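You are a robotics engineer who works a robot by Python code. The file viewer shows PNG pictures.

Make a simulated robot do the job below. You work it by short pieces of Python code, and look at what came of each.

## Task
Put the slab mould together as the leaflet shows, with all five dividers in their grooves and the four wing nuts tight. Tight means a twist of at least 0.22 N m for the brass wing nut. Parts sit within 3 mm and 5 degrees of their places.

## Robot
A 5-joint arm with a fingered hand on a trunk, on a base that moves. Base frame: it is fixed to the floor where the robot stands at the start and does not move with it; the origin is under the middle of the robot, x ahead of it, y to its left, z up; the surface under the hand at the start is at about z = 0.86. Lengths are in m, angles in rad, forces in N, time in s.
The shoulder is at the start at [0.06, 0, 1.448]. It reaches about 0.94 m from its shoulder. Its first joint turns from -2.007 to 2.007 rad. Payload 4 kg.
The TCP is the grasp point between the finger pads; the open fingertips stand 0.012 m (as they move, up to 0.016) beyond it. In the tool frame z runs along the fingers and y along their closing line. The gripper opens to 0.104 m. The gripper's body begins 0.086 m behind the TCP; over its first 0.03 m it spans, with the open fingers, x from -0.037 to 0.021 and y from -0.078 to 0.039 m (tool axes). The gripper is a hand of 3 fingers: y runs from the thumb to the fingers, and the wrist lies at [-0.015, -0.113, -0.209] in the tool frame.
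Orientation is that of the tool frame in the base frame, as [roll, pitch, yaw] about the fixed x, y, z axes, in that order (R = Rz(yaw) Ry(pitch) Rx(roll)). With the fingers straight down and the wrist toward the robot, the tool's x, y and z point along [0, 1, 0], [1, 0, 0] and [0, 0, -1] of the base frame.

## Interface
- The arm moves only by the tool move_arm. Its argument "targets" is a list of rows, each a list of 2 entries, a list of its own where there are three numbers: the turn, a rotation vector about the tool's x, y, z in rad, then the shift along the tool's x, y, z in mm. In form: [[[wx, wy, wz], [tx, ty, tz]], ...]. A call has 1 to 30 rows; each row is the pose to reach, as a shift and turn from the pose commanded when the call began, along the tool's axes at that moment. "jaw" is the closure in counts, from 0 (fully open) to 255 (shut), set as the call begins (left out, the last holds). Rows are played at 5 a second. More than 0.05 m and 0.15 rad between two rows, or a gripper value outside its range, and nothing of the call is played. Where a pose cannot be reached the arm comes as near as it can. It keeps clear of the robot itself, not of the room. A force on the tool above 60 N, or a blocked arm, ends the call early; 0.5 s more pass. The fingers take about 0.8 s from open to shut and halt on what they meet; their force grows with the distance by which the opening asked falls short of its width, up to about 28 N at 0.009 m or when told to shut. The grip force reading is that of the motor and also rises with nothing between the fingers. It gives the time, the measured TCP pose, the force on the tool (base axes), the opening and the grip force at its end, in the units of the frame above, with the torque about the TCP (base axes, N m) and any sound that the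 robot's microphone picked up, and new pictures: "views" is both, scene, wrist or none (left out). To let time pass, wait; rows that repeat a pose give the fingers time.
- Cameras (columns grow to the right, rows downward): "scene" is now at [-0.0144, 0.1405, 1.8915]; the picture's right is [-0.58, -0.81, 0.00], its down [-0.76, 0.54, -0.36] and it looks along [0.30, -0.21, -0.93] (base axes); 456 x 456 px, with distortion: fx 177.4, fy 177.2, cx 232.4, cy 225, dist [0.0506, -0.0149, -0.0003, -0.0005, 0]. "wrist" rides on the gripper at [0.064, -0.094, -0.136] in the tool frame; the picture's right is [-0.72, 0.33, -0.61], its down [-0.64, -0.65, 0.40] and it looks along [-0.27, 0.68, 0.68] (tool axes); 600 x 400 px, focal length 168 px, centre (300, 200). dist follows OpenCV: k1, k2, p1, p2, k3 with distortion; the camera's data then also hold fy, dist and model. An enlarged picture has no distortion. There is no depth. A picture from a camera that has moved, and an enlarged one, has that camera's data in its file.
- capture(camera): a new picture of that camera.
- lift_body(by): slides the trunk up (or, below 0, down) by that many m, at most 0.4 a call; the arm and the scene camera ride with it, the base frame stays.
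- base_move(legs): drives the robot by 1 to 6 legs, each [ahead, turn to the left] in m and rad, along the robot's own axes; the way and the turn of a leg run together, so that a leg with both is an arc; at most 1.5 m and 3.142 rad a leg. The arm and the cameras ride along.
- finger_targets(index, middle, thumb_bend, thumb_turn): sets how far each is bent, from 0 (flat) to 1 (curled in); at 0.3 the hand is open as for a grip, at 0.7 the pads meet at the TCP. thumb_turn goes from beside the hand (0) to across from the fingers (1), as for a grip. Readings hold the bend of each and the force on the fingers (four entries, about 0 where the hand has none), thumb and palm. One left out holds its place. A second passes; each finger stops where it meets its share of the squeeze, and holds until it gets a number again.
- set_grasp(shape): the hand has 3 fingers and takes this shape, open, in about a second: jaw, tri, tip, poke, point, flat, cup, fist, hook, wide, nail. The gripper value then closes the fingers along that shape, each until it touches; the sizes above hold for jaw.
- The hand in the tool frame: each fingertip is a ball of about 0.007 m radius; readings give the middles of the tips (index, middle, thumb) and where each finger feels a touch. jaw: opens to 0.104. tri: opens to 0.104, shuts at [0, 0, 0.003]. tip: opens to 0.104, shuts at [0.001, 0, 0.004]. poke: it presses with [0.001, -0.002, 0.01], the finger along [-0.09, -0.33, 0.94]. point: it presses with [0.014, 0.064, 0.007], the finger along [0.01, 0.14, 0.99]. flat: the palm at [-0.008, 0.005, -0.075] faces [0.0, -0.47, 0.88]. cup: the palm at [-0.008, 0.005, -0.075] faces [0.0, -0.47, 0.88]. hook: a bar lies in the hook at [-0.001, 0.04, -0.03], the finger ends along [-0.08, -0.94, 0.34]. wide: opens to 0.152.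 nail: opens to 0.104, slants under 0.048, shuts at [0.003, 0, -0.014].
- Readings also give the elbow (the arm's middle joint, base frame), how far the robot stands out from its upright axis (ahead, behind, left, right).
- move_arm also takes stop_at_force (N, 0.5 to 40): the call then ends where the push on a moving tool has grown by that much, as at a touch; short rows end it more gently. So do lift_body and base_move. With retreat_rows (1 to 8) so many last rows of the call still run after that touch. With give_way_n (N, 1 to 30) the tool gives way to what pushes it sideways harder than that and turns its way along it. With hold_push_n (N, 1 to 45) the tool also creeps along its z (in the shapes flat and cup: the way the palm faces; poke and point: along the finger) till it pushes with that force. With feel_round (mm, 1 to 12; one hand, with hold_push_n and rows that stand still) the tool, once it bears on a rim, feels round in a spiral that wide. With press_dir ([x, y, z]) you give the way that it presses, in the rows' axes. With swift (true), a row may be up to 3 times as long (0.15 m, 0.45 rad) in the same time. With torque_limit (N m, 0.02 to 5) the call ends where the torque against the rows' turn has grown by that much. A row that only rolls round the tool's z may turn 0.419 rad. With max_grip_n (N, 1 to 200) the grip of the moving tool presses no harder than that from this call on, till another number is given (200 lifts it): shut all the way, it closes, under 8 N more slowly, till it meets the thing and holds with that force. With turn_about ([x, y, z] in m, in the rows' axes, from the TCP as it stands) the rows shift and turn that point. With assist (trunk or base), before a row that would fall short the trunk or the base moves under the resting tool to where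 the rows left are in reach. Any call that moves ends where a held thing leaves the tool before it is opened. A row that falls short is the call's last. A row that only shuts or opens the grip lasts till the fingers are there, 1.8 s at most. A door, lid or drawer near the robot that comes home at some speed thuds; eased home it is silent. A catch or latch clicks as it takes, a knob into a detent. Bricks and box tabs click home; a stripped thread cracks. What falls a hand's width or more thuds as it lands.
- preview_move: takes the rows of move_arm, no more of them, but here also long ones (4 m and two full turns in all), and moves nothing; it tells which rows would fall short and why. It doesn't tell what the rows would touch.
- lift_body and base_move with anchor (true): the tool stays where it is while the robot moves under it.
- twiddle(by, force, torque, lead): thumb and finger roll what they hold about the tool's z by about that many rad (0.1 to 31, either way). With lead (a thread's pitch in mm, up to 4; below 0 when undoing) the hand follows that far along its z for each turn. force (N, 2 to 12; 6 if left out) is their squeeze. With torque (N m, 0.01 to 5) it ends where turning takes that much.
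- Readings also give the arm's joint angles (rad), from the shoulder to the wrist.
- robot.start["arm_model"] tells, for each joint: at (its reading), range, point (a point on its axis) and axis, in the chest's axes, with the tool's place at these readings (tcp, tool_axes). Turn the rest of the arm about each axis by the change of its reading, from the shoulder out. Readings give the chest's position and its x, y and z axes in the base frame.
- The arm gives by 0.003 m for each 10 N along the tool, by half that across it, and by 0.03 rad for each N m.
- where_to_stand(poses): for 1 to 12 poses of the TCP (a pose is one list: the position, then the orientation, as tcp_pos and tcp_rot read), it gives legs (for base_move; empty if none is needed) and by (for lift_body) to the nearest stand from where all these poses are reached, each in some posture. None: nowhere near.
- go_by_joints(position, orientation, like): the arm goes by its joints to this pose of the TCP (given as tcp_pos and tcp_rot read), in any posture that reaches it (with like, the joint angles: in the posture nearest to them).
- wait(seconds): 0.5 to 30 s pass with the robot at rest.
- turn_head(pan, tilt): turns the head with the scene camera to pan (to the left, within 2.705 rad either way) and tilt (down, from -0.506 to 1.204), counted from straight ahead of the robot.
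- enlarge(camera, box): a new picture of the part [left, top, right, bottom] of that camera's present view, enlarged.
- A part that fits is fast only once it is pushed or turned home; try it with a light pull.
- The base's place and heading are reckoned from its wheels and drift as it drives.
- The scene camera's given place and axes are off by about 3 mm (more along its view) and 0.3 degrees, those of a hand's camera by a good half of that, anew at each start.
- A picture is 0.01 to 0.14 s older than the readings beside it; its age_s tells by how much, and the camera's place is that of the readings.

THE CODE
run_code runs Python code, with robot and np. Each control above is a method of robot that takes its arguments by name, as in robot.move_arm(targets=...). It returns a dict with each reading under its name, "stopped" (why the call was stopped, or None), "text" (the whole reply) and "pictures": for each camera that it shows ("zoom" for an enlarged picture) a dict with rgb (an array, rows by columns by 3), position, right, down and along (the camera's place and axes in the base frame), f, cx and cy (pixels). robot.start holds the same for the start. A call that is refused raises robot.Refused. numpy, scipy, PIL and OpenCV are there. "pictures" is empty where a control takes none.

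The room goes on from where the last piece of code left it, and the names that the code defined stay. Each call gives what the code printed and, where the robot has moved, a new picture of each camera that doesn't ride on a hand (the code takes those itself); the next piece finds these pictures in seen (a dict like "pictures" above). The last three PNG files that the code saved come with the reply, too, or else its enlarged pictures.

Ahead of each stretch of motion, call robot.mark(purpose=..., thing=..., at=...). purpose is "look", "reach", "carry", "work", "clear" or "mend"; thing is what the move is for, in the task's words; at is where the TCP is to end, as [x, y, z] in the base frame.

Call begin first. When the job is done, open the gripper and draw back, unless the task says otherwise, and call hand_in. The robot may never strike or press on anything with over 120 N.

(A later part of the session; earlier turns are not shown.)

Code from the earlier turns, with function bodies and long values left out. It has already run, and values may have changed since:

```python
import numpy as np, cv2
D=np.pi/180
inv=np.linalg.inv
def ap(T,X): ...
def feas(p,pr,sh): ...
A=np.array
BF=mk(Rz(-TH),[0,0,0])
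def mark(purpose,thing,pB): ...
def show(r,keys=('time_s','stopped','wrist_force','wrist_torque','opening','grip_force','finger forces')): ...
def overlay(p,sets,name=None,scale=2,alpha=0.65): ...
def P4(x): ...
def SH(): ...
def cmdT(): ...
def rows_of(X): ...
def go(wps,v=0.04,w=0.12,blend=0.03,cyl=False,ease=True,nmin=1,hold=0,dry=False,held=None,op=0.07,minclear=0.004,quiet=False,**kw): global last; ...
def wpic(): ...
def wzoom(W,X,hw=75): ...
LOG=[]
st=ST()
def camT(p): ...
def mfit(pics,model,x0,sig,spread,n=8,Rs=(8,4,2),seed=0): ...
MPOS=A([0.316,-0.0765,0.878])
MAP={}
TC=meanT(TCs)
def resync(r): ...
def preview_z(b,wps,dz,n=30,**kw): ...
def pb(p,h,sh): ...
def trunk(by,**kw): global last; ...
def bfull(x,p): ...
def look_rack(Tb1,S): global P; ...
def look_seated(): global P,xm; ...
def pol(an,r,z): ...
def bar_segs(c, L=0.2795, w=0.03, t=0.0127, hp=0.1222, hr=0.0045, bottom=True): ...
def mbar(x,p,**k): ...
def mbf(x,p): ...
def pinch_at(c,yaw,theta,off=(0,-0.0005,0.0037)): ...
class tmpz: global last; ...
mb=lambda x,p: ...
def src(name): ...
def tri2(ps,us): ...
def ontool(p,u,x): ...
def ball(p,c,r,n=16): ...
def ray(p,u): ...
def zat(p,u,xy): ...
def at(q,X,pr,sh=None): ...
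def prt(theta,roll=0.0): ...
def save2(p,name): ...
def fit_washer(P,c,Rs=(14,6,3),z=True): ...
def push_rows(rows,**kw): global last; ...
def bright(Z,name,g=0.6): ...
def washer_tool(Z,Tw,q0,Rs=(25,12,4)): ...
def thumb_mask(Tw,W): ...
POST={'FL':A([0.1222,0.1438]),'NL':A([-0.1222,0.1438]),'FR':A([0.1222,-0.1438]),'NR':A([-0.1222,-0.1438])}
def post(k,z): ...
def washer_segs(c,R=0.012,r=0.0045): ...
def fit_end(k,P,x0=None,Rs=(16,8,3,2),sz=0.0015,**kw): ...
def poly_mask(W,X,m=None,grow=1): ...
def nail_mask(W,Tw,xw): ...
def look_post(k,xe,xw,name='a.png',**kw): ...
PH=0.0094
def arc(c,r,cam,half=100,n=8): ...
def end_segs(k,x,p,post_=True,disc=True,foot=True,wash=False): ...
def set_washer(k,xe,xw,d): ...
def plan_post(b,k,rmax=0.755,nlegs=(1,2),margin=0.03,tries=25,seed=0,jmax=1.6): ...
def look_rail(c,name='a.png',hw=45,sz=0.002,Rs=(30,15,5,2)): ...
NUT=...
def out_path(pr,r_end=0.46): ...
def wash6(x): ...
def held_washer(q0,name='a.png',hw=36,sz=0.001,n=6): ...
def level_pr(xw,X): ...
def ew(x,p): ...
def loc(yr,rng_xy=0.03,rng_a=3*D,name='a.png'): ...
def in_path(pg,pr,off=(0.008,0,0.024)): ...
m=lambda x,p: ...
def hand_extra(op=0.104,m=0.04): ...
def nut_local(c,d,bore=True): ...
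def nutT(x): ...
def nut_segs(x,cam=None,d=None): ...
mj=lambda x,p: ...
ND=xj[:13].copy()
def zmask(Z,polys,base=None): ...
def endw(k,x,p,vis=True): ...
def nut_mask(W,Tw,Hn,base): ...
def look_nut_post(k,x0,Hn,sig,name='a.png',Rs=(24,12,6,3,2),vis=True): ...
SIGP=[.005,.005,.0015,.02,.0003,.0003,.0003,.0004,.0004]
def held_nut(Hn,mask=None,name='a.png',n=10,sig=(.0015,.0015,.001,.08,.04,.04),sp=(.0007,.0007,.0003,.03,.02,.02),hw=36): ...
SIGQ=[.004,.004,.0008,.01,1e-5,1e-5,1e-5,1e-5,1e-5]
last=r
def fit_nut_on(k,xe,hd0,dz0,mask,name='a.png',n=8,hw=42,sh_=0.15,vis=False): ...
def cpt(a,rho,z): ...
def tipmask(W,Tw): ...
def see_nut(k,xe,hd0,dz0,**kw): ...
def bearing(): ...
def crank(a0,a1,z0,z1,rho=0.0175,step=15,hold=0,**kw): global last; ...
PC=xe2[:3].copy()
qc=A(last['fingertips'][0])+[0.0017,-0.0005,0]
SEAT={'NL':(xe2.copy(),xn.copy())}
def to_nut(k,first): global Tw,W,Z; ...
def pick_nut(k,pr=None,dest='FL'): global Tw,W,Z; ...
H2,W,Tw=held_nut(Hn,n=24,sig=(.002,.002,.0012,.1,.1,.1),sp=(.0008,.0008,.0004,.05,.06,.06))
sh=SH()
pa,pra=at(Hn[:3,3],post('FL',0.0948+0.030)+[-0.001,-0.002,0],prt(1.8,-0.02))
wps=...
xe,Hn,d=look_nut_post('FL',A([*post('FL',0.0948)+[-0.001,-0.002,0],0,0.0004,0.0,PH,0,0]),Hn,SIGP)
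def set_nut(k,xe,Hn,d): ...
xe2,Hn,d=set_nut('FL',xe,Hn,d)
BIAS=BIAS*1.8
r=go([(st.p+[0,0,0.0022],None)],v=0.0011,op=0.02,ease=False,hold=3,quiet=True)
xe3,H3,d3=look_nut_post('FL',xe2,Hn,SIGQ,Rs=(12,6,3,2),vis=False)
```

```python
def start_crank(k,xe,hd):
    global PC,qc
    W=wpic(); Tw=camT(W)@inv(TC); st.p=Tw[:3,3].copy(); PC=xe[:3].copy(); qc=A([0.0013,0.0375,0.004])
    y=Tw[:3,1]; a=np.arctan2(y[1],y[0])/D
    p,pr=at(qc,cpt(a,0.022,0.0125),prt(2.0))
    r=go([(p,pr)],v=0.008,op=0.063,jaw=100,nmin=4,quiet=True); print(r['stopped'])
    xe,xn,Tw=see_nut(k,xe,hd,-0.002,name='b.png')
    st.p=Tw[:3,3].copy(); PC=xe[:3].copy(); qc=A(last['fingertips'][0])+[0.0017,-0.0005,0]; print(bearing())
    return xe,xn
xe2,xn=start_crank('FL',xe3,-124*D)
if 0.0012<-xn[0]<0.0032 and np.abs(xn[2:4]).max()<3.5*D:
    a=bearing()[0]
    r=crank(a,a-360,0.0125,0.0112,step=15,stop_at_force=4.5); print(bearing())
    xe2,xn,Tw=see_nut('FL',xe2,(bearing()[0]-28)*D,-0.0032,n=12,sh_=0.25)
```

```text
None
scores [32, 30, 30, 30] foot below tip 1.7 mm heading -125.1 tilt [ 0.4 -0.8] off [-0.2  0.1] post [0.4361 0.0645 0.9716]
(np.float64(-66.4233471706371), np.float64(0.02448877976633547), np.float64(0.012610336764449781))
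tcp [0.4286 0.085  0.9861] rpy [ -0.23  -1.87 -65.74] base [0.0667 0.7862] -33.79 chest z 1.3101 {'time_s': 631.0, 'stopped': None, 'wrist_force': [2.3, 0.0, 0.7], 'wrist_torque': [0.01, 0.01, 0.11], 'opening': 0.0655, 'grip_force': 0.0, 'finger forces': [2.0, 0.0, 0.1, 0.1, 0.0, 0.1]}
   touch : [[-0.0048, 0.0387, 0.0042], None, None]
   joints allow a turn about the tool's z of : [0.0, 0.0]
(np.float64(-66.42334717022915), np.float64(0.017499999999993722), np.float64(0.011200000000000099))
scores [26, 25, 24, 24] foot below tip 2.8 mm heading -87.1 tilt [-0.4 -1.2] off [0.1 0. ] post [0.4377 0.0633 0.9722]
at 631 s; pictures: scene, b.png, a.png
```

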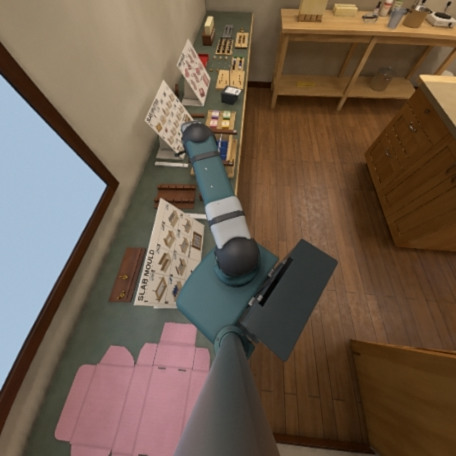

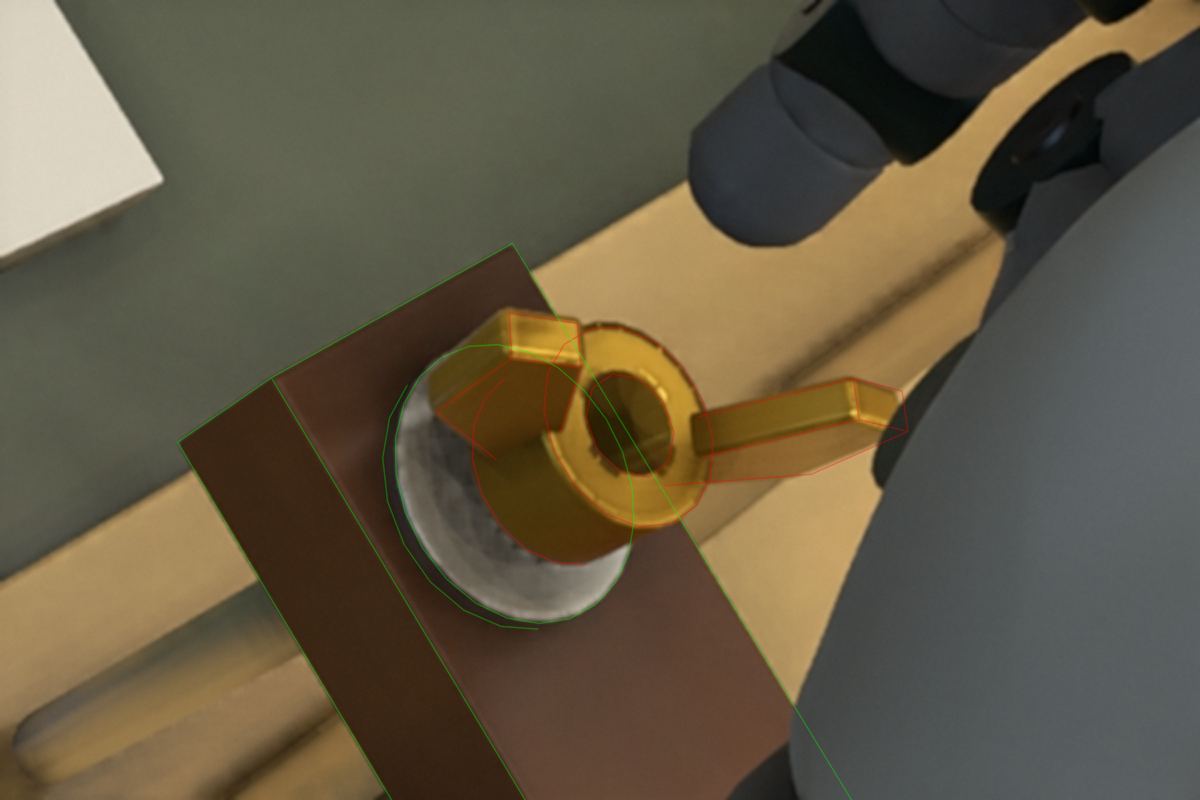

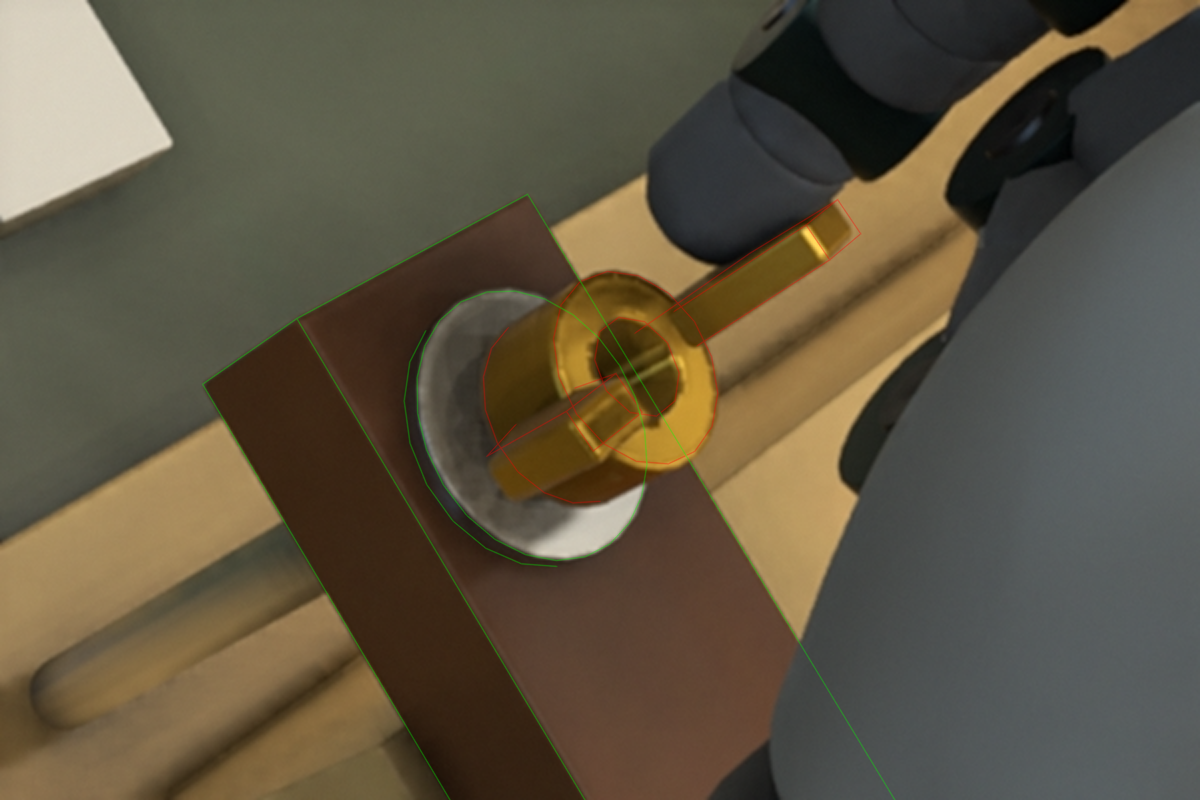

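```python
def run_down(k,xe,Tw,fast,z0):
    global PC,qc
    st.p=Tw[:3,3].copy(); PC=xe[:3].copy(); qc=A([0.0013,0.0385,0.004]); a=bearing()[0]; print(bearing())
    a1=a-360*fast; z1=z0-0.00125*fast
    r=crank(a,a1,z0,z1,rho=0.0175,step=27)
    if not r['stopped']: r=crank(a1,a1-750,z1,z1-0.0024,rho=0.017,step=25,stop_at_force=5)
    print(bearing(),last['fingertips'])
    return see_nut(k,xe,(bearing()[0]-32)*D,-0.0073,n=14,sh_=0.3)
xe2,xn,Tw=run_down('FL',xe2,Tw,2.2,0.0112)
```

```text
(np.float64(-64.77936914938446), np.float64(0.01668838439239035), np.float64(0.011659556490004497))
tcp [0.4094 0.087  0.9829] rpy [ -0.17  -1.98 -67.12] base [0.0652 0.7862] -33.80 chest z 1.3089 {'time_s': 637.6, 'stopped': None, 'wrist_force': [0.0, -2.5, 0.2], 'wrist_torque': [-0.01, -0.02, 0.05], 'opening': 0.0673, 'grip_force': 0.0, 'finger forces': [1.9, 0.0, 0.1, 0.0, 0.0, 0.1]}
   touch : [[-0.002, 0.0371, 0.003], None, None]
   joints allow a turn about the tool's z of : [0.0, 0.0]
tcp [0.4099 0.0906 0.9813] rpy [ -0.34  -2.38 -66.88] base [0.0654 0.7858] -33.81 chest z 1.3089 {'time_s': 643.1, 'stopped': "stopped in row 17: the force on the tool changed by as much as was asked; the commanded pose now lies on the row's line, as far along as the tool got", 'wrist_force': [-1.0, -5.5, -2.1], 'wrist_torque': [0.03, -0.04, 0.09], 'opening': 0.0675, 'grip_force': 0.0, 'finger forces': [5.4, 0.0, 0.0, 0.1, 0.0, 0.0]}
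   touch : [[0.0005, 0.0356, 0.0045], None, None]
   joints allow a turn about the tool's z of : [0.0, 0.0]
   stopped in row 17 : the force on the tool changed by as much as was asked; the commanded pose now lies on the row's line, as far along as the tool got
(np.float64(-145.94415886444213), np.float64(0.013805746079924176), np.float64(0.006732622965358925)) [[-0.0007, 0.0415, 0.0036], [-0.0077, -0.0036, -0.048], [-0.0002, -0.0397, 0.0026]]
scores [30, 27, 26, 26] foot below tip 7.3 mm heading -163.7 tilt [ 0.4 -1.1] off [-0. -0.] post [0.4371 0.064  0.972 ]
at 643 s; pictures: scene, a.png
```

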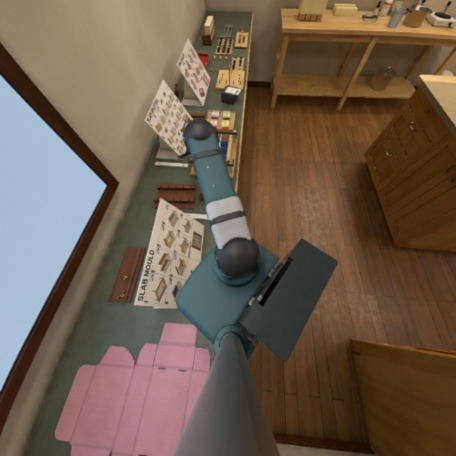

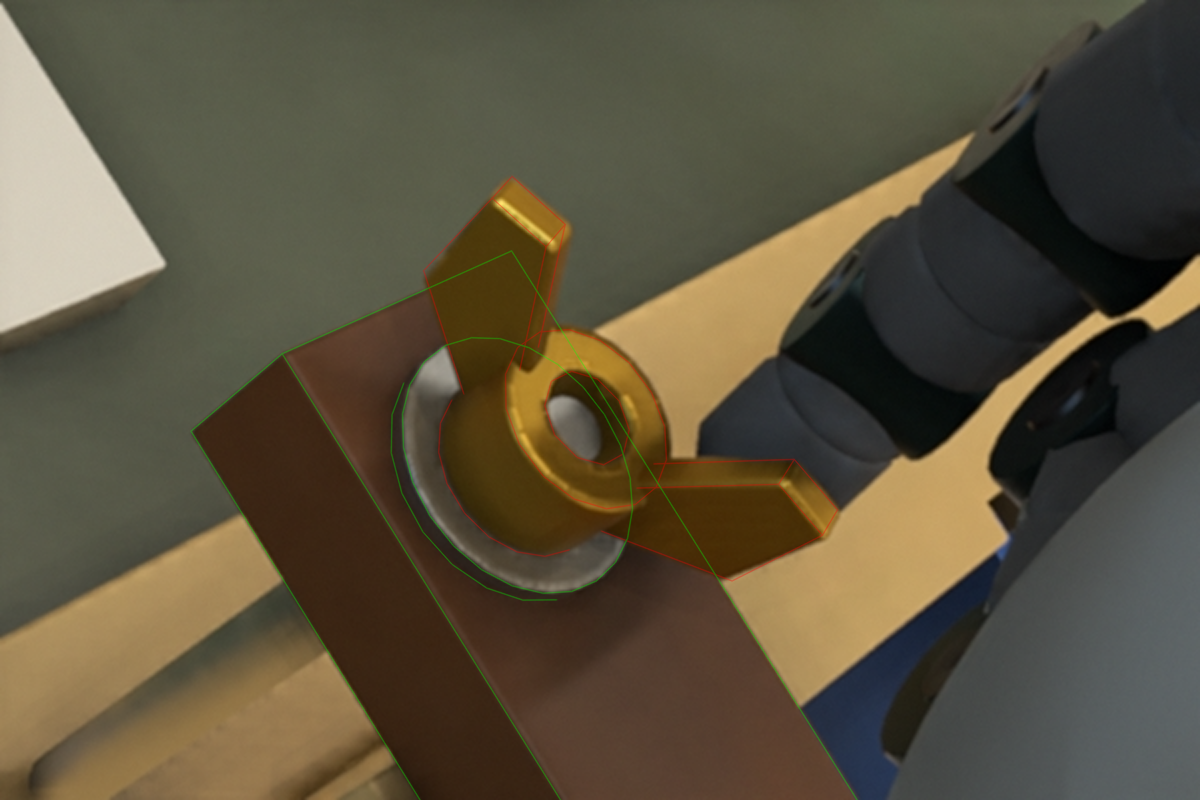

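```python
SEAT['FL']=(xe2.copy(),xn.copy())
def rest_force(n=5):
    global last
    r=robot.move_arm(targets=[[[0,0,0],[0,0,0]]]*n); last=r; return r
def torque_single(Tw,PCx):
    t=last['touch'][0]; X=ap(Tw,A(t)+[0.0013,-0.001,0])-PCx
    F=-(BF[:3,:3]@A(last.get('mean force',last['wrist_force']))); return X,F,-(X[0]*F[1]-X[1]*F[0])
print(last['wrist_force'], BF[:3,:3]@A(last['wrist_force']), torque_single(Tw,xe2[:3]))
n=A([np.sin(xn[1]),-np.cos(xn[1]),0])   # clockwise normal of the wing
r=go([(st.p+n*0.003,None)],v=0.0015,op=0.063,ease=False,hold=3,quiet=True,stop_at_force=6); show(r)
xe3,xn3,Tw=see_nut('FL',xe2,xn[1]-0.08,-0.0073,n=10,sh_=0.08); print(torque_single(Tw,xe3[:3]))
```

```text
[-1.0, -5.5, -2.1] [ 3.0796 -4.6654 -2.1   ] (array([-0.0132, -0.0055,  0.0077]), array([-3.0796,  4.6654,  2.1   ]), np.float64(0.07868518933741141))
tcp [0.4089 0.0928 0.9814] rpy [ -0.34  -2.33 -66.94] base [0.0663 0.7854] -33.79 chest z 1.3104 {'time_s': 644.2, 'stopped': None, 'wrist_force': [-1.4, -6.9, -2.4], 'wrist_torque': [0.06, -0.03, 0.0], 'opening': 0.0642, 'grip_force': 0.1, 'finger forces': [6.6, 0.0, 0.1, 0.0, 0.0, 0.0]}
   mean force : [-2.21, -6.95, -1.9]
   touch : [[0.0025, 0.0356, 0.0029], None, None]
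   joints allow a turn about the tool's z of : [0.0, 0.0]
scores [28, 27, 27, 27] foot below tip 7.3 mm heading -177.0 tilt [ 0.3 -0.3] off [-0. -0.] post [0.4389 0.0644 0.9724]
(array([-0.0129, -0.0029,  0.009 ]), array([-3.2076,  6.5496,  1.9   ]), np.float64(0.09347731160816106))
at 644 s; pictures: scene, a.png
```

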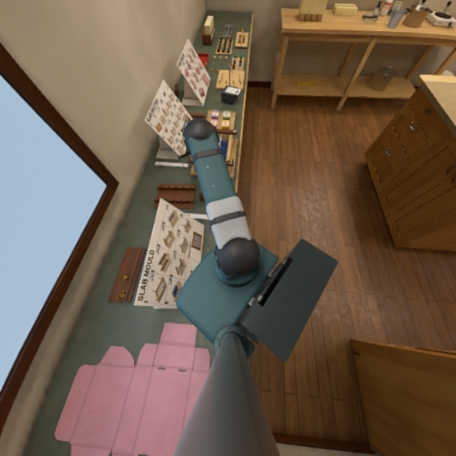

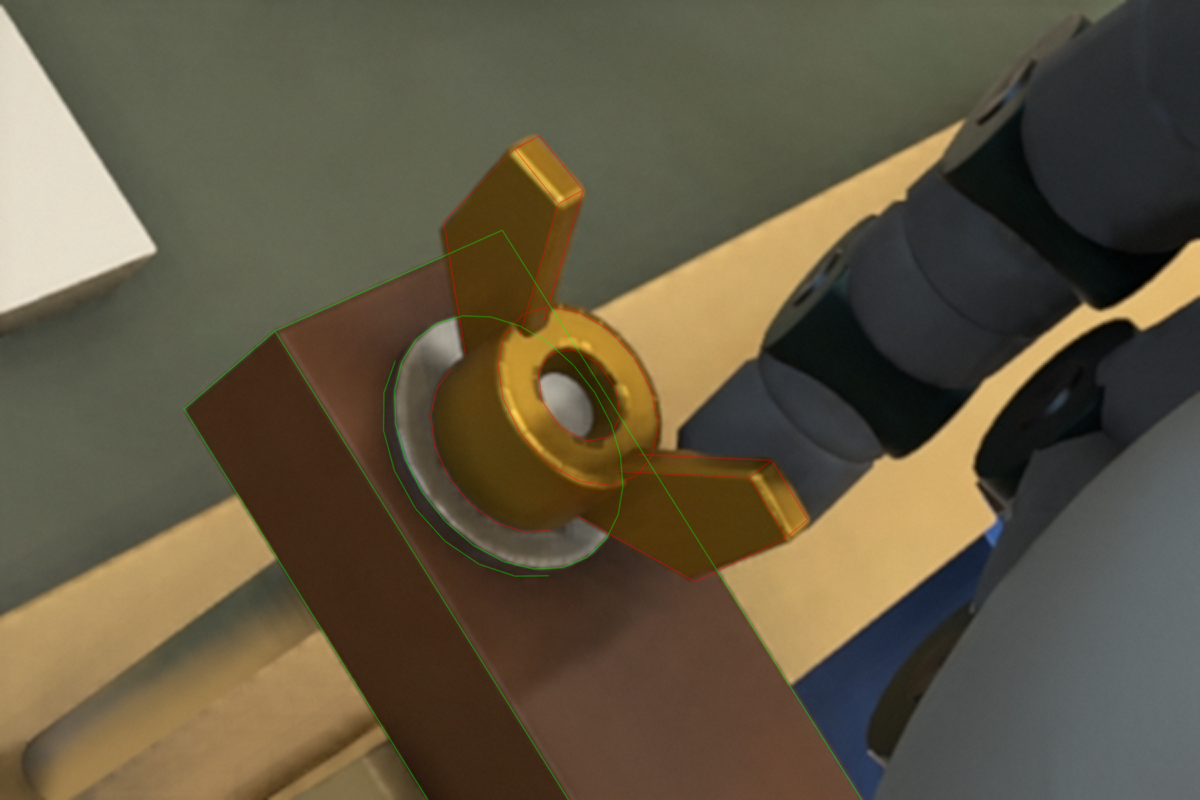

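```python
def white_ref(name=None):
    W=wpic(); Z=wzoom(W,A([*MAP['white2'][:2],0.87]) if False else A([0.50,0.045,0.87]),hw=60); return Z
print({k:A(v).round(3) for k,v in MAP.items()})
def arc_to(a0,a1,r0,r1,z,step=10,**kw):
    global last
    n=int(np.ceil(abs(a1-a0)/step)); X=[np.r_[at(qc,cpt(a,rho,z),st.pr)] for a,rho in zip(np.linspace(a0,a1,n+1)[1:],np.linspace(r0,r1,n+1)[1:])]
    X=A(X+[X[-1]]*3); r=robot.move_arm(targets=rows_of(X),**kw); last=r; LOG.append(r['text'])
    if r['stopped']: resync(r)
    else: st.p=X[-1,:3].copy(); st.pr=X[-1,3:].copy()
    show(r); return r
# the commanded pose stays the reference; the post is placed against it
PC=xe3[:3]+(st.p-Tw[:3,3])*[0,0,1]; qc=A([0.0013,0.0385,0.004]); print(bearing(), st.p-Tw[:3,3])
PC=(xe3[:3]+xe2[:3])/2; a,rho,z=bearing(); print(a,rho,z)
Wr0=wpic(); save2(wzoom(Wr0,PC+[0.03,0,-0.05],hw=60),'b.png')
r=arc_to(a,a-45,rho,0.0185,z,stop_at_force=6)
xe4,xn4,Tw=see_nut('FL',xe3,xn3[1]-40*D,-0.0073,n=12,sh_=0.15); print(torque_single(Tw,xe4[:3]))
save2(wzoom(wpic(),PC+[0.03,0,-0.05],hw=60),'c.png')
```

```text
{'white1': array([0.329, 0.407, 0.873, 0.   , 0.219, 0.028]), 'white2': array([0.6  , 0.025, 0.871, 0.006, 0.22 , 0.029]), 'soap': array([ 0.324, -0.464,  0.876,  0.001,  0.219,  0.238])}
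(np.float64(-156.033552683516), np.float64(0.014731224620633044), np.float64(0.008091603761337551)) [ 0.0001  0.0015 -0.0016]
-155.40689756629754 0.013865364953089356 0.006658106301555167
tcp [0.4035 0.1017 0.9834] rpy [ -0.17  -2.44 -67.12] base [0.0665 0.7839] -33.80 chest z 1.3101 {'time_s': 646.1, 'stopped': None, 'wrist_force': [-5.9, -10.4, -2.4], 'wrist_torque': [0.05, 0.0, -0.09], 'opening': 0.0659, 'grip_force': 0.0, 'finger forces': [10.2, 0.0, 0.0, 0.1, 0.0, 0.0]}
   mean force : [-5.32, -9.78, -2.35]
   touch : [[0.0025, 0.0358, 0.004], None, None]
   joints allow a turn about the tool's z of : [0.0, 0.0]
scores [15, 13, 12, 12] foot below tip 7.2 mm heading -224.1 tilt [-2.9  3.6] off [-0.7 -0. ] post [0.4375 0.0679 0.9726]
(array([-0.0175,  0.0022,  0.0094]), array([-2.9168, 10.7444,  2.35  ]), np.float64(0.18177818049207306))
at 646 s; pictures: scene, b.png, a.png, c.png
```

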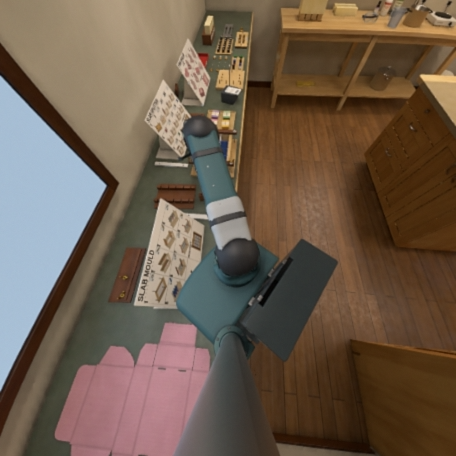

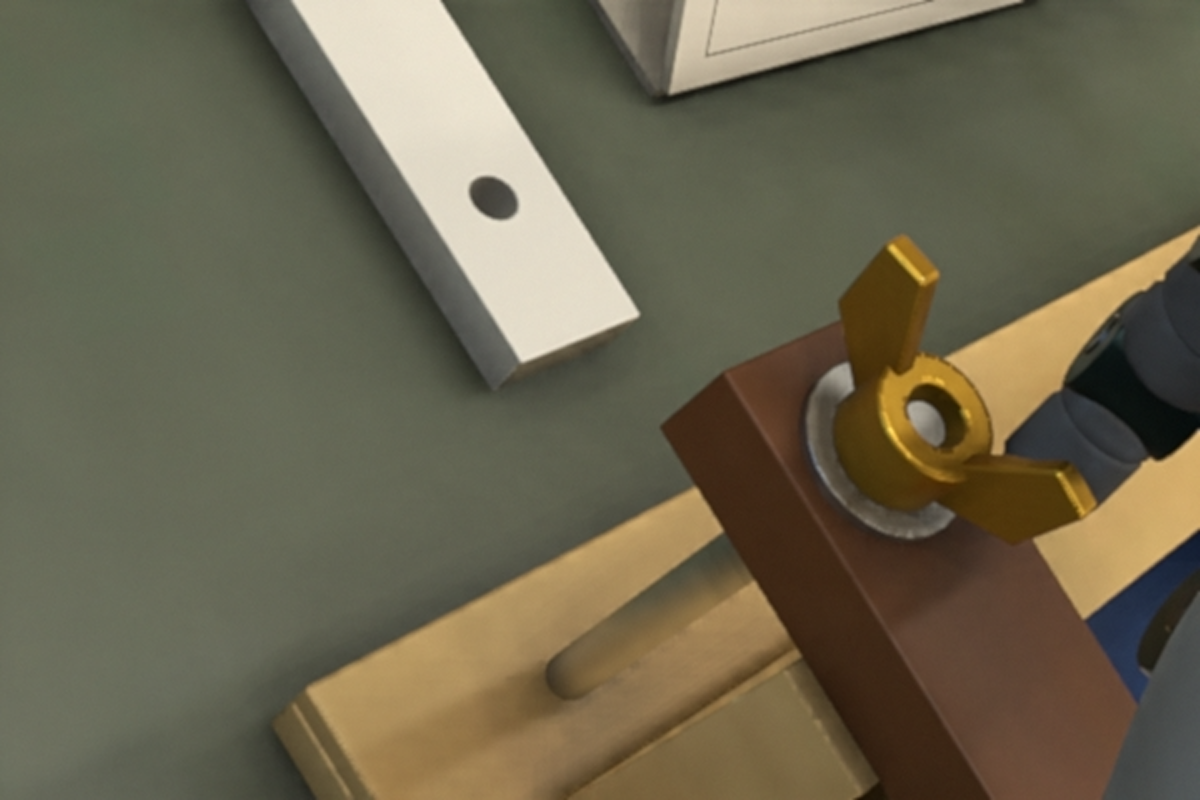

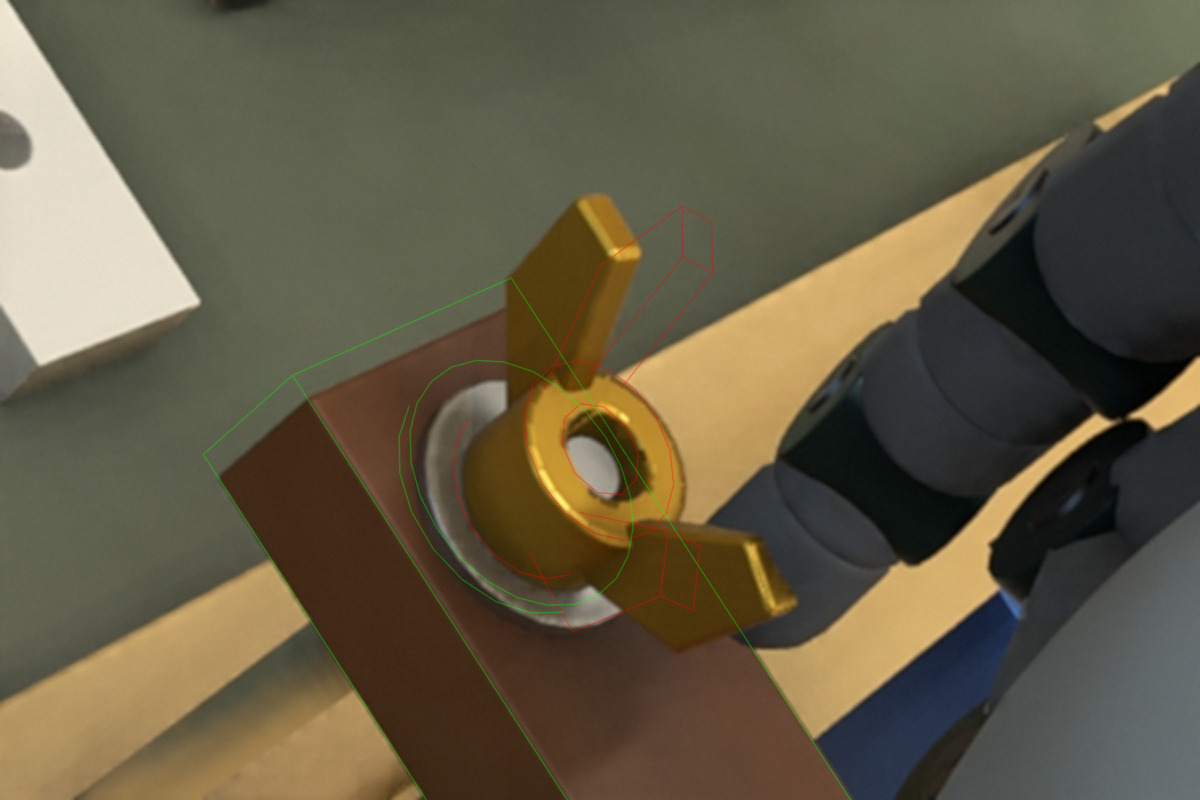

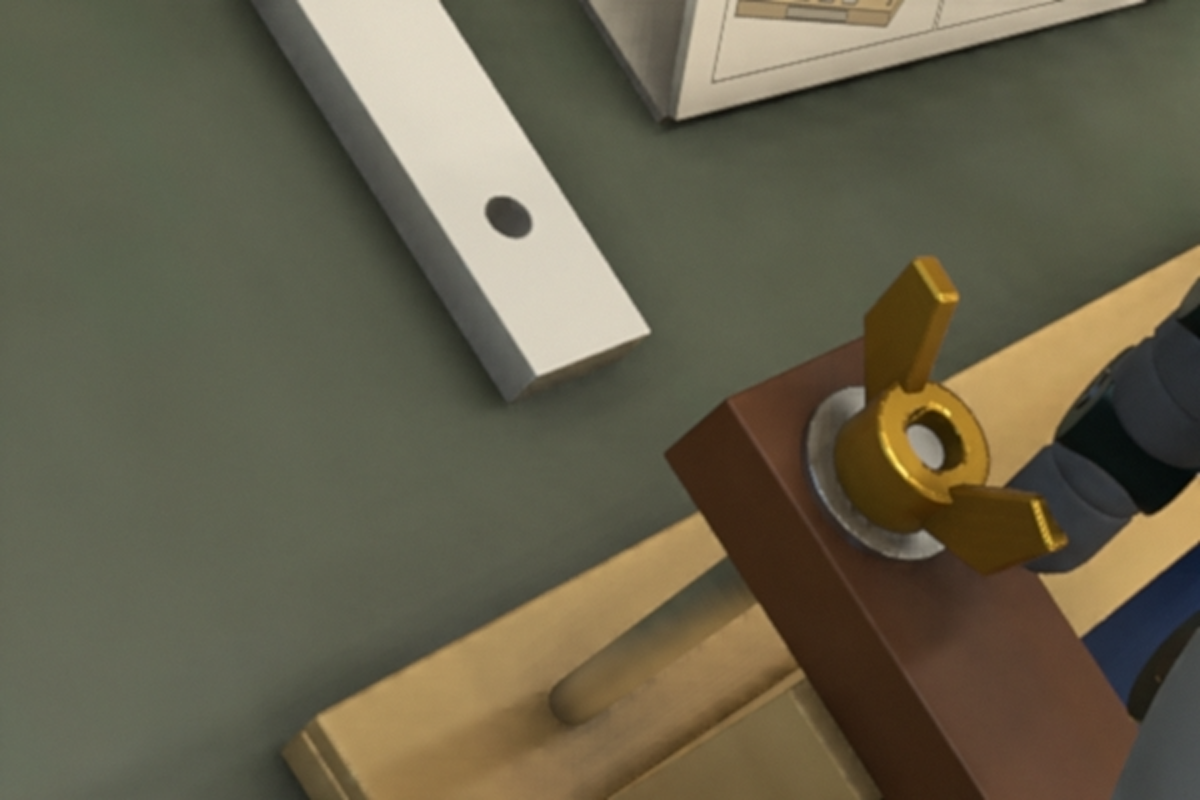

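```python
x0=xe4.copy(); x0[0]-=0.003
xe4,xn4,Tw=see_nut('FL',x0,-198*D,-0.0073,n=12,sh_=0.1); print(xe4[:4],torque_single(Tw,xe4[:3]))
```

```text
scores [30, 30, 30, 30] foot below tip 6.7 mm heading -193.6 tilt [2.4 0.1] off [-0.2  0.1] post [0.4351 0.0681 0.9729]
[0.4351 0.0681 0.9729 0.0044] (array([-0.0151,  0.0019,  0.0091]), array([-2.9168, 10.7444,  2.35  ]), np.float64(0.1569744639838506))
at 646 s; pictures: a.png
```

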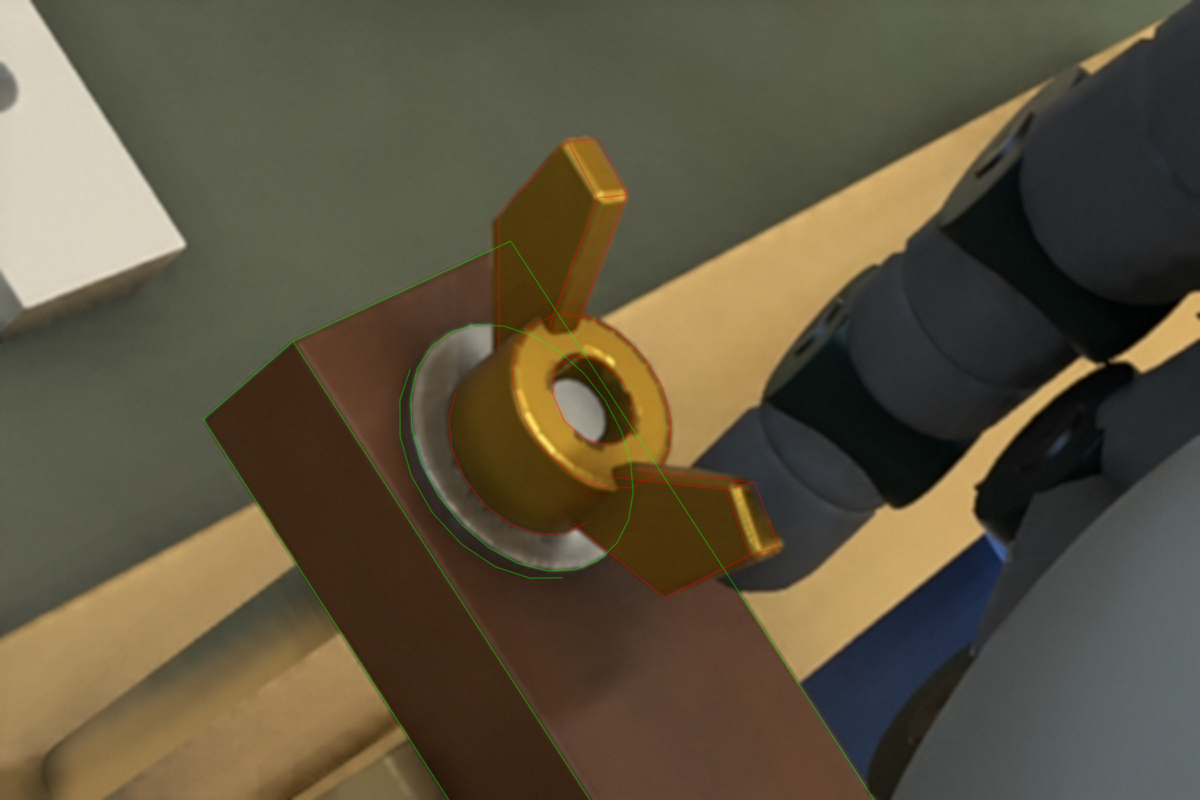

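```python
SEAT['FL']=(xe4.copy(),xn4.copy())
TM=P4([MPOS[0]+0.0001,MPOS[1]+0.0023,MPOS[2],0.015])
def post(k,z): return ap(TM,[*POST[k],z])
mark('clear','wing nut',st.p+[0,0,0.04]); sh=SH()
n=A([np.sin(xn4[1]),-np.cos(xn4[1]),0])
r=go([(st.p-n*0.006,None),(st.p-n*0.006+[0,0,0.03],None)],v=0.015,op=0.063,quiet=True,blend=0.002,ease=False); print(r['stopped'])
mark('reach','wing nut',NUT['N4'][:3])
NUT['N4']=A([0.6225,0.853,0.8699,63.3*D]); NUT['N3']=A([0.640,0.776,0.8699,-1.5*D])
qc=A([0.0013,0.0385,0.004])
p1,pr=at(qc,NUT['N4'][:3]+[0,0,0.045],prt(-14))
wps=[(pol(-55,0.68,1.03),prt(-3)),(pol(-35,0.575,1.02),prt(-8)),(pol(-12,0.52,1.0),pr),(p1+[0.01,-0.01,0.04],pr),(p1,pr)]
r=go(wps,v=0.045,cyl=True,op=0.063)
print(last['fingertips'])
W=wpic(); Tw=camT(W)@inv(TC)
def fit_tray_nut(k,W,Tw,name=None,hw=48,sp=(.0015,.0015,0,.05),n=10,sig=(.003,.003,.0005,.1)):
    Z=wzoom(W,NUT[k][:3]+[0,0,0.01],hw=hw); Z['mask']=tipmask(W,Tw)
    Sl=nut_local(ap(inv(nutT(NUT[k])),Z['position']),ND); m=lambda x,p:ap(nutT(x),Sl)
    NUT[k]=mfit([Z],m,NUT[k],list(sig),list(sp),n=n,Rs=(16,8,3))
    if name: overlay(Z,[m(NUT[k],Z)],name,alpha=0.4)
    return Z
Z=fit_tray_nut('N4',W,Tw,'a.png'); Z3=fit_tray_nut('N3',W,Tw,'b.png')
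```

```text
None
rows 21 Lmax 0.596 qmin [-0.75  0.77  1.31 -0.13 -0.01] qmax [0.56 1.05 1.98 0.18 0.  ] {'mould leaflet': 0.051, 'wall': 0.077, 'frame': 0.071}
tcp [0.5858 0.8471 0.9292] rpy [-0.06 14.13  9.52] base [0.0664 0.7878] -33.79 chest z 1.3103 {'time_s': 651.9, 'stopped': None, 'wrist_force': [0.1, -0.7, -0.2], 'wrist_torque': [-0.01, 0.02, -0.03], 'opening': 0.0629, 'grip_force': 0.0, 'finger forces': [0.0, 0.1, 0.0, 0.0, 0.0, 0.1]}
   joints allow a turn about the tool's z of : [0.0, 0.0]
  meas-cmd mm [-1.   1.3  1.1] deg [-0.08  0.12  0.13] q [-0.757  0.899  1.97  -0.129  0.002]
[[-0.0001, 0.0384, 0.004], [-0.0077, -0.0036, -0.048], [-0.0002, -0.0397, 0.0026]]
scores [30, 30, 30, 30, 30, 30, 30, 30, 30, 30]
fit [0.622  0.8517 0.8697 1.1135] sd [0.0002 0.0001 0.0005 0.0064] n 56 inl 43 med 0.49
Traceback (most recent call last):
  File "code262", line 21, in <module>
    Z=fit_tray_nut('N4',W,Tw,'a.png'); Z3=fit_tray_nut('N3',W,Tw,'b.png')
                                          ~~~~~~~~~~~~^^^^^^^^^^^^^^^^^^^
  File "code262", line 18, in fit_tray_nut
    NUT[k]=mfit([Z],m,NUT[k],list(sig),list(sp),n=n,Rs=(16,8,3))
           ~~~~^^^^^^^^^^^^^^^^^^^^^^^^^^^^^^^^^^^^^^^^^^^^^^^^^
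ValueError: need at least one array to concatenate
at 652 s; pictures: scene, a.png
```

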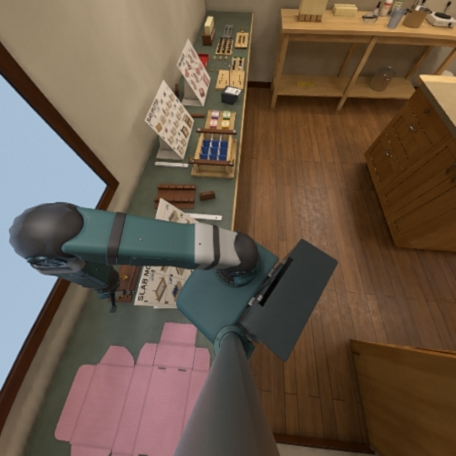

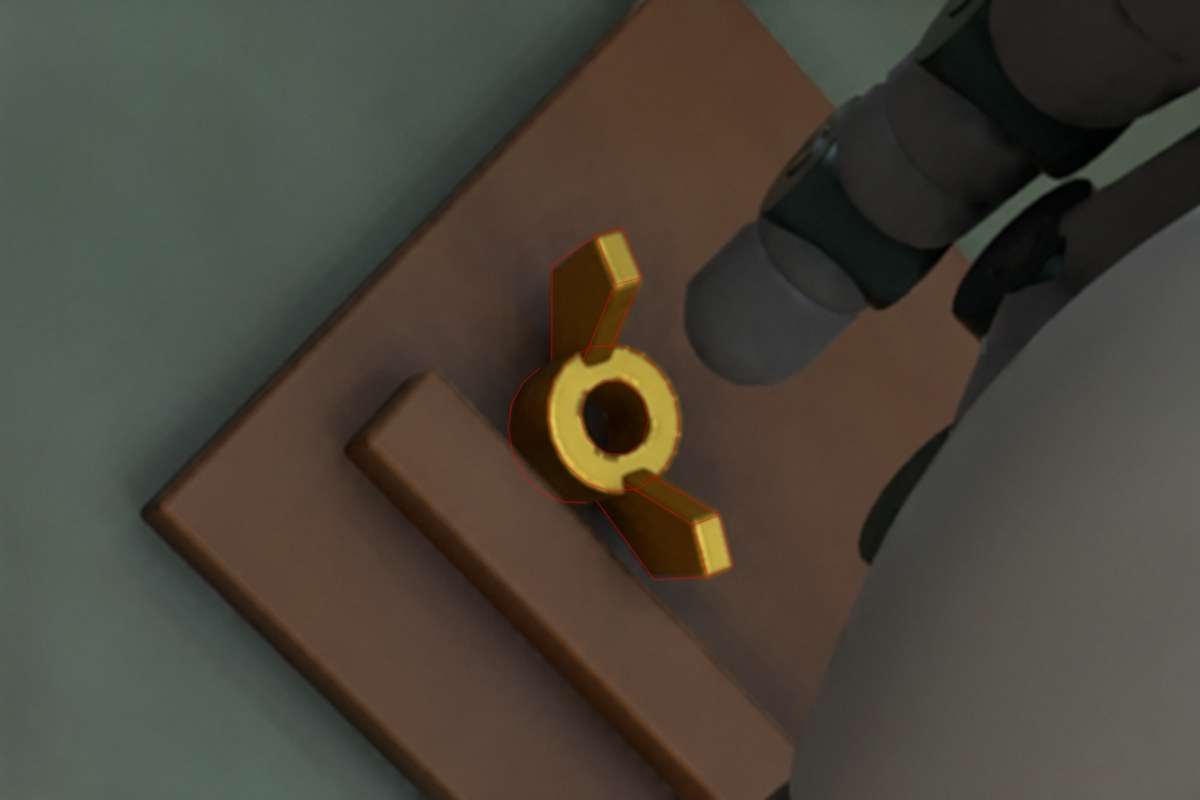

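```python
import inspect,time
import subprocess
print(subprocess.run("cd /workdir/runs/start0; ls; grep -n 'def go' -A62 lib*.py | tail -80",shell=True,capture_output=True,text=True).stdout)
W=wpic(); Tw=camT(W)@inv(TC)
Z=fit_tray_nut('N4',W,Tw,name='a.png',hw=60)
print(NUT['N4'], Tw[:3,3], st.p, st.pr, last['fingertips'])
from PIL import Image
Image.fromarray(W['rgb']).resize((1200,800)).save('b.png')
```

```text
a.png
b.png
c.png
lib1.py
lib10.py
lib11.py
lib12.py
lib13.py
lib14.py
lib15.py
lib16.py
lib17.py
lib18.py
lib19.py
lib2.py
lib20.py
lib21.py
lib3.py
lib4.py
lib5.py
lib6.py
lib7.py
lib8.py
lib9.py
now.json
pics
printed.txt
lib3.py:44:def go(wps,v=0.04,w=0.12,blend=0.03,cyl=False,ease=True,nmin=1,hold=0,dry=False,held=None,op=0.07,minclear=0.004,quiet=False,**kw):
lib3.py-45-    global last
lib3.py-46-    X=states(wps,v,w,blend,cyl,ease,nmin); X=np.vstack([X]+[X[-1:]]*hold)
lib3.py-47-    if not quiet or dry:
lib3.py-48-        c=check(X,held,op)
lib3.py-49-        if not dry and c<minclear: raise Exception('too close')
lib3.py-50-    if dry: print(robot.preview_move(targets=rows_of(X[np.unique(np.linspace(0,len(X)-1,min(30,len(X))).astype(int))]))['text']); return
lib3.py-51-    for i in range(0,len(X),30):
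lib3.py-52-        Y=X[i:i+30]; rows=rows_of(Y)
lib3.py-53-        pv=robot.preview_move(targets=rows)
lib3.py-54-        if 'would fall short' in pv and not str(pv['would fall short']).lower().startswith(('no','none')): print(pv['text']); raise Exception('would fall short')
lib3.py-55-        r=robot.move_arm(targets=rows,**kw); last=r; LOG.append(r['text'])
lib3.py-56-        if r['stopped']: resync(r); break
lib3.py-57-        st.p=Y[-1,:3].copy(); st.pr=Y[-1,3:].copy()
lib3.py-58-    if not quiet: show(r); lag(r)
lib3.py-59-    return r
lib3.py-60-def lag(r):
lib3.py-61-    T=Tmeas(r); C=cmdT(); print('  meas-cmd mm',((T[:3,3]-C[:3,3])*1000).round(1),'deg',(Rot.from_matrix(T[:3,:3]@C[:3,:3].T).as_rotvec()/D).round(2),'q',A(r['joint angles'])[JI])
lib3.py-62-def drive(legs,**kw):
lib3.py-63-    global last
lib3.py-64-    r=robot.base_move(legs=A(legs).round(4).tolist(),**kw); last=r; LOG.append(r['text']); nb=base_of(r)
lib3.py-65-    st.p=ap(Tb(nb)@inv(Tb(st.base)),st.p); st.base=nb; show(r); return r
lib3.py-66-def shiftBF(M):
lib3.py-67-    # M maps the old belief of the bench frame to the new one
lib3.py-68-    global BF
lib3.py-69-    BF=M@BF; st.p=ap(M,st.p); B=M@Tb(st.base); st.base=A([B[0,3],B[1,3],np.arctan2(B[1,0],B[0,0])])
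lib3.py-70-def grip_pr(p,yaw,theta=0,sh=None):
lib3.py-71-    sh=SH() if sh is None else sh
lib3.py-72-    f=solve_phi(A(p,float),yaw,sh,theta); return pr_of(Rgrip(yaw,f,theta))[0],f
lib3.py-73-def wpic(): return pB(robot.capture(camera='wrist')['pictures']['wrist'])
lib3.py-74-def wzoom(W,X,hw=75):
lib3.py-75-    u=proj(W,X); hh=int(hw*2/3); x=int(np.clip(u[0]-hw,0,600-2*hw)); y=int(np.clip(u[1]-hh,0,400-2*hh)); return pB(zoom([x,y,x+2*hw,y+2*hh],cam='wrist'))

scores [32, 32, 32, 32, 32, 32, 32, 32, 32, 32]
fit [0.6221 0.8515 0.8695 1.1158] sd [0.0003 0.0001 0.0005 0.0085] n 54 inl 45 med 0.38
[0.6221 0.8515 0.8695 1.1158] [0.5871 0.8494 0.9292] [0.5868 0.8458 0.9281] [2.7402 0.    ] [[-0.0001, 0.0384, 0.004], [-0.0077, -0.0036, -0.048], [-0.0002, -0.0397, 0.0026]]
at 652 s; pictures: a.png, b.png
```

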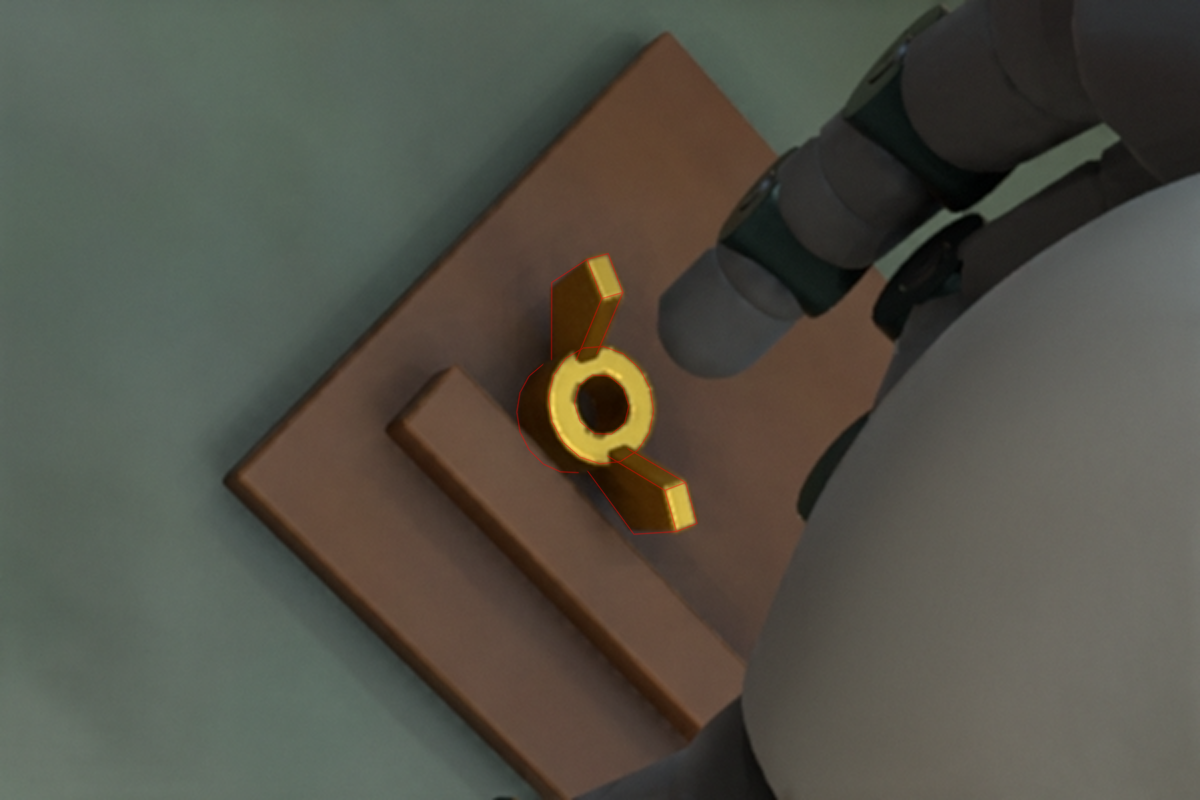

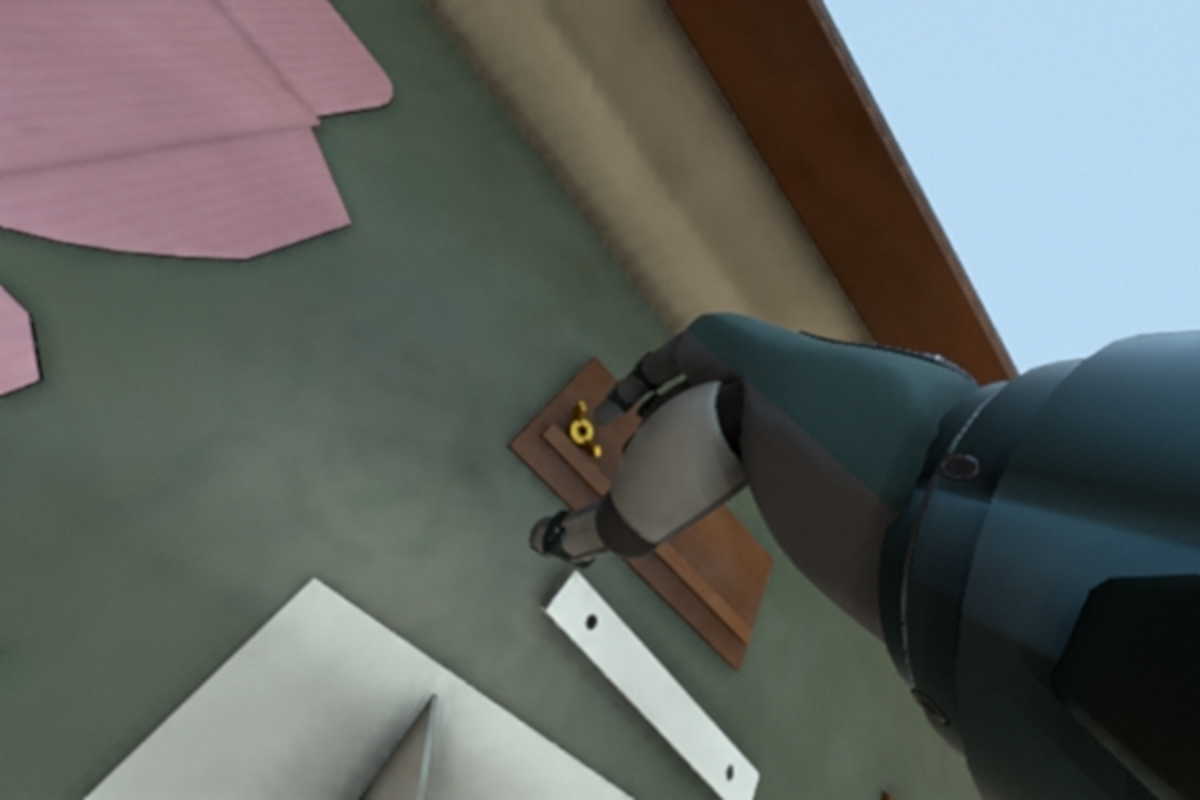

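```python
st.p=Tw[:3,3].copy()
qc=A([0.0013,0.0383,0.004])
p1,pr=at(qc,NUT['N4'][:3]+[0,0,0.0235],prt(-14))
mark('reach','wing nut',p1+[0,0,-0.008])
r=go([(p1,pr)],v=0.012,op=0.063,minclear=-0.012)
W=wpic(); Tw=camT(W)@inv(TC)
Z=fit_tray_nut('N4',W,Tw,name='a.png',hw=45)
print(NUT['N4'], (ap(Tw,qc)-NUT['N4'][:3])*1000)
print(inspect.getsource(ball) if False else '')
c=ap(Tw,qc); 
def circ3(c,R,n=40,cam=None):
    v=c-cam; v/=np.linalg.norm(v); a=np.cross(v,[0,0,1.]); a/=np.linalg.norm(a); b=np.cross(v,a); t=np.linspace(0,2*np.pi,n+1)
    P=c+R*(np.cos(t)[:,None]*a+np.sin(t)[:,None]*b); return np.stack([P[:-1],P[1:]],1)
overlay(Z,[nut_segs(NUT['N4'],Z['position']),circ3(c,0.007,cam=Z['position'])],'a.png',alpha=0.4)
```

```text
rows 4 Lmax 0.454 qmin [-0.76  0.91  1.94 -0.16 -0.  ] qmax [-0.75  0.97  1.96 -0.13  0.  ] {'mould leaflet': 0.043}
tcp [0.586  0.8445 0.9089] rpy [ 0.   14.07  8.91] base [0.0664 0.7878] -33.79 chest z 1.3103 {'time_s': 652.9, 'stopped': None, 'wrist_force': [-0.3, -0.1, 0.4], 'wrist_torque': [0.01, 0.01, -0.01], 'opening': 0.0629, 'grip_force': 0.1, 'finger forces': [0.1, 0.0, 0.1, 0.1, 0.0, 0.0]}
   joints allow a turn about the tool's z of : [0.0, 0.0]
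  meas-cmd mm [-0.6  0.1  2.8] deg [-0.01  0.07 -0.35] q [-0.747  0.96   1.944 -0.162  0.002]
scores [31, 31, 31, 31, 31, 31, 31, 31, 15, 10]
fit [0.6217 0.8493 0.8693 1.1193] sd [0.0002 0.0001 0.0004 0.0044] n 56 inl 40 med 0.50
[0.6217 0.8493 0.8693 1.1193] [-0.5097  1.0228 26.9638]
at 653 s; pictures: scene, a.png
```

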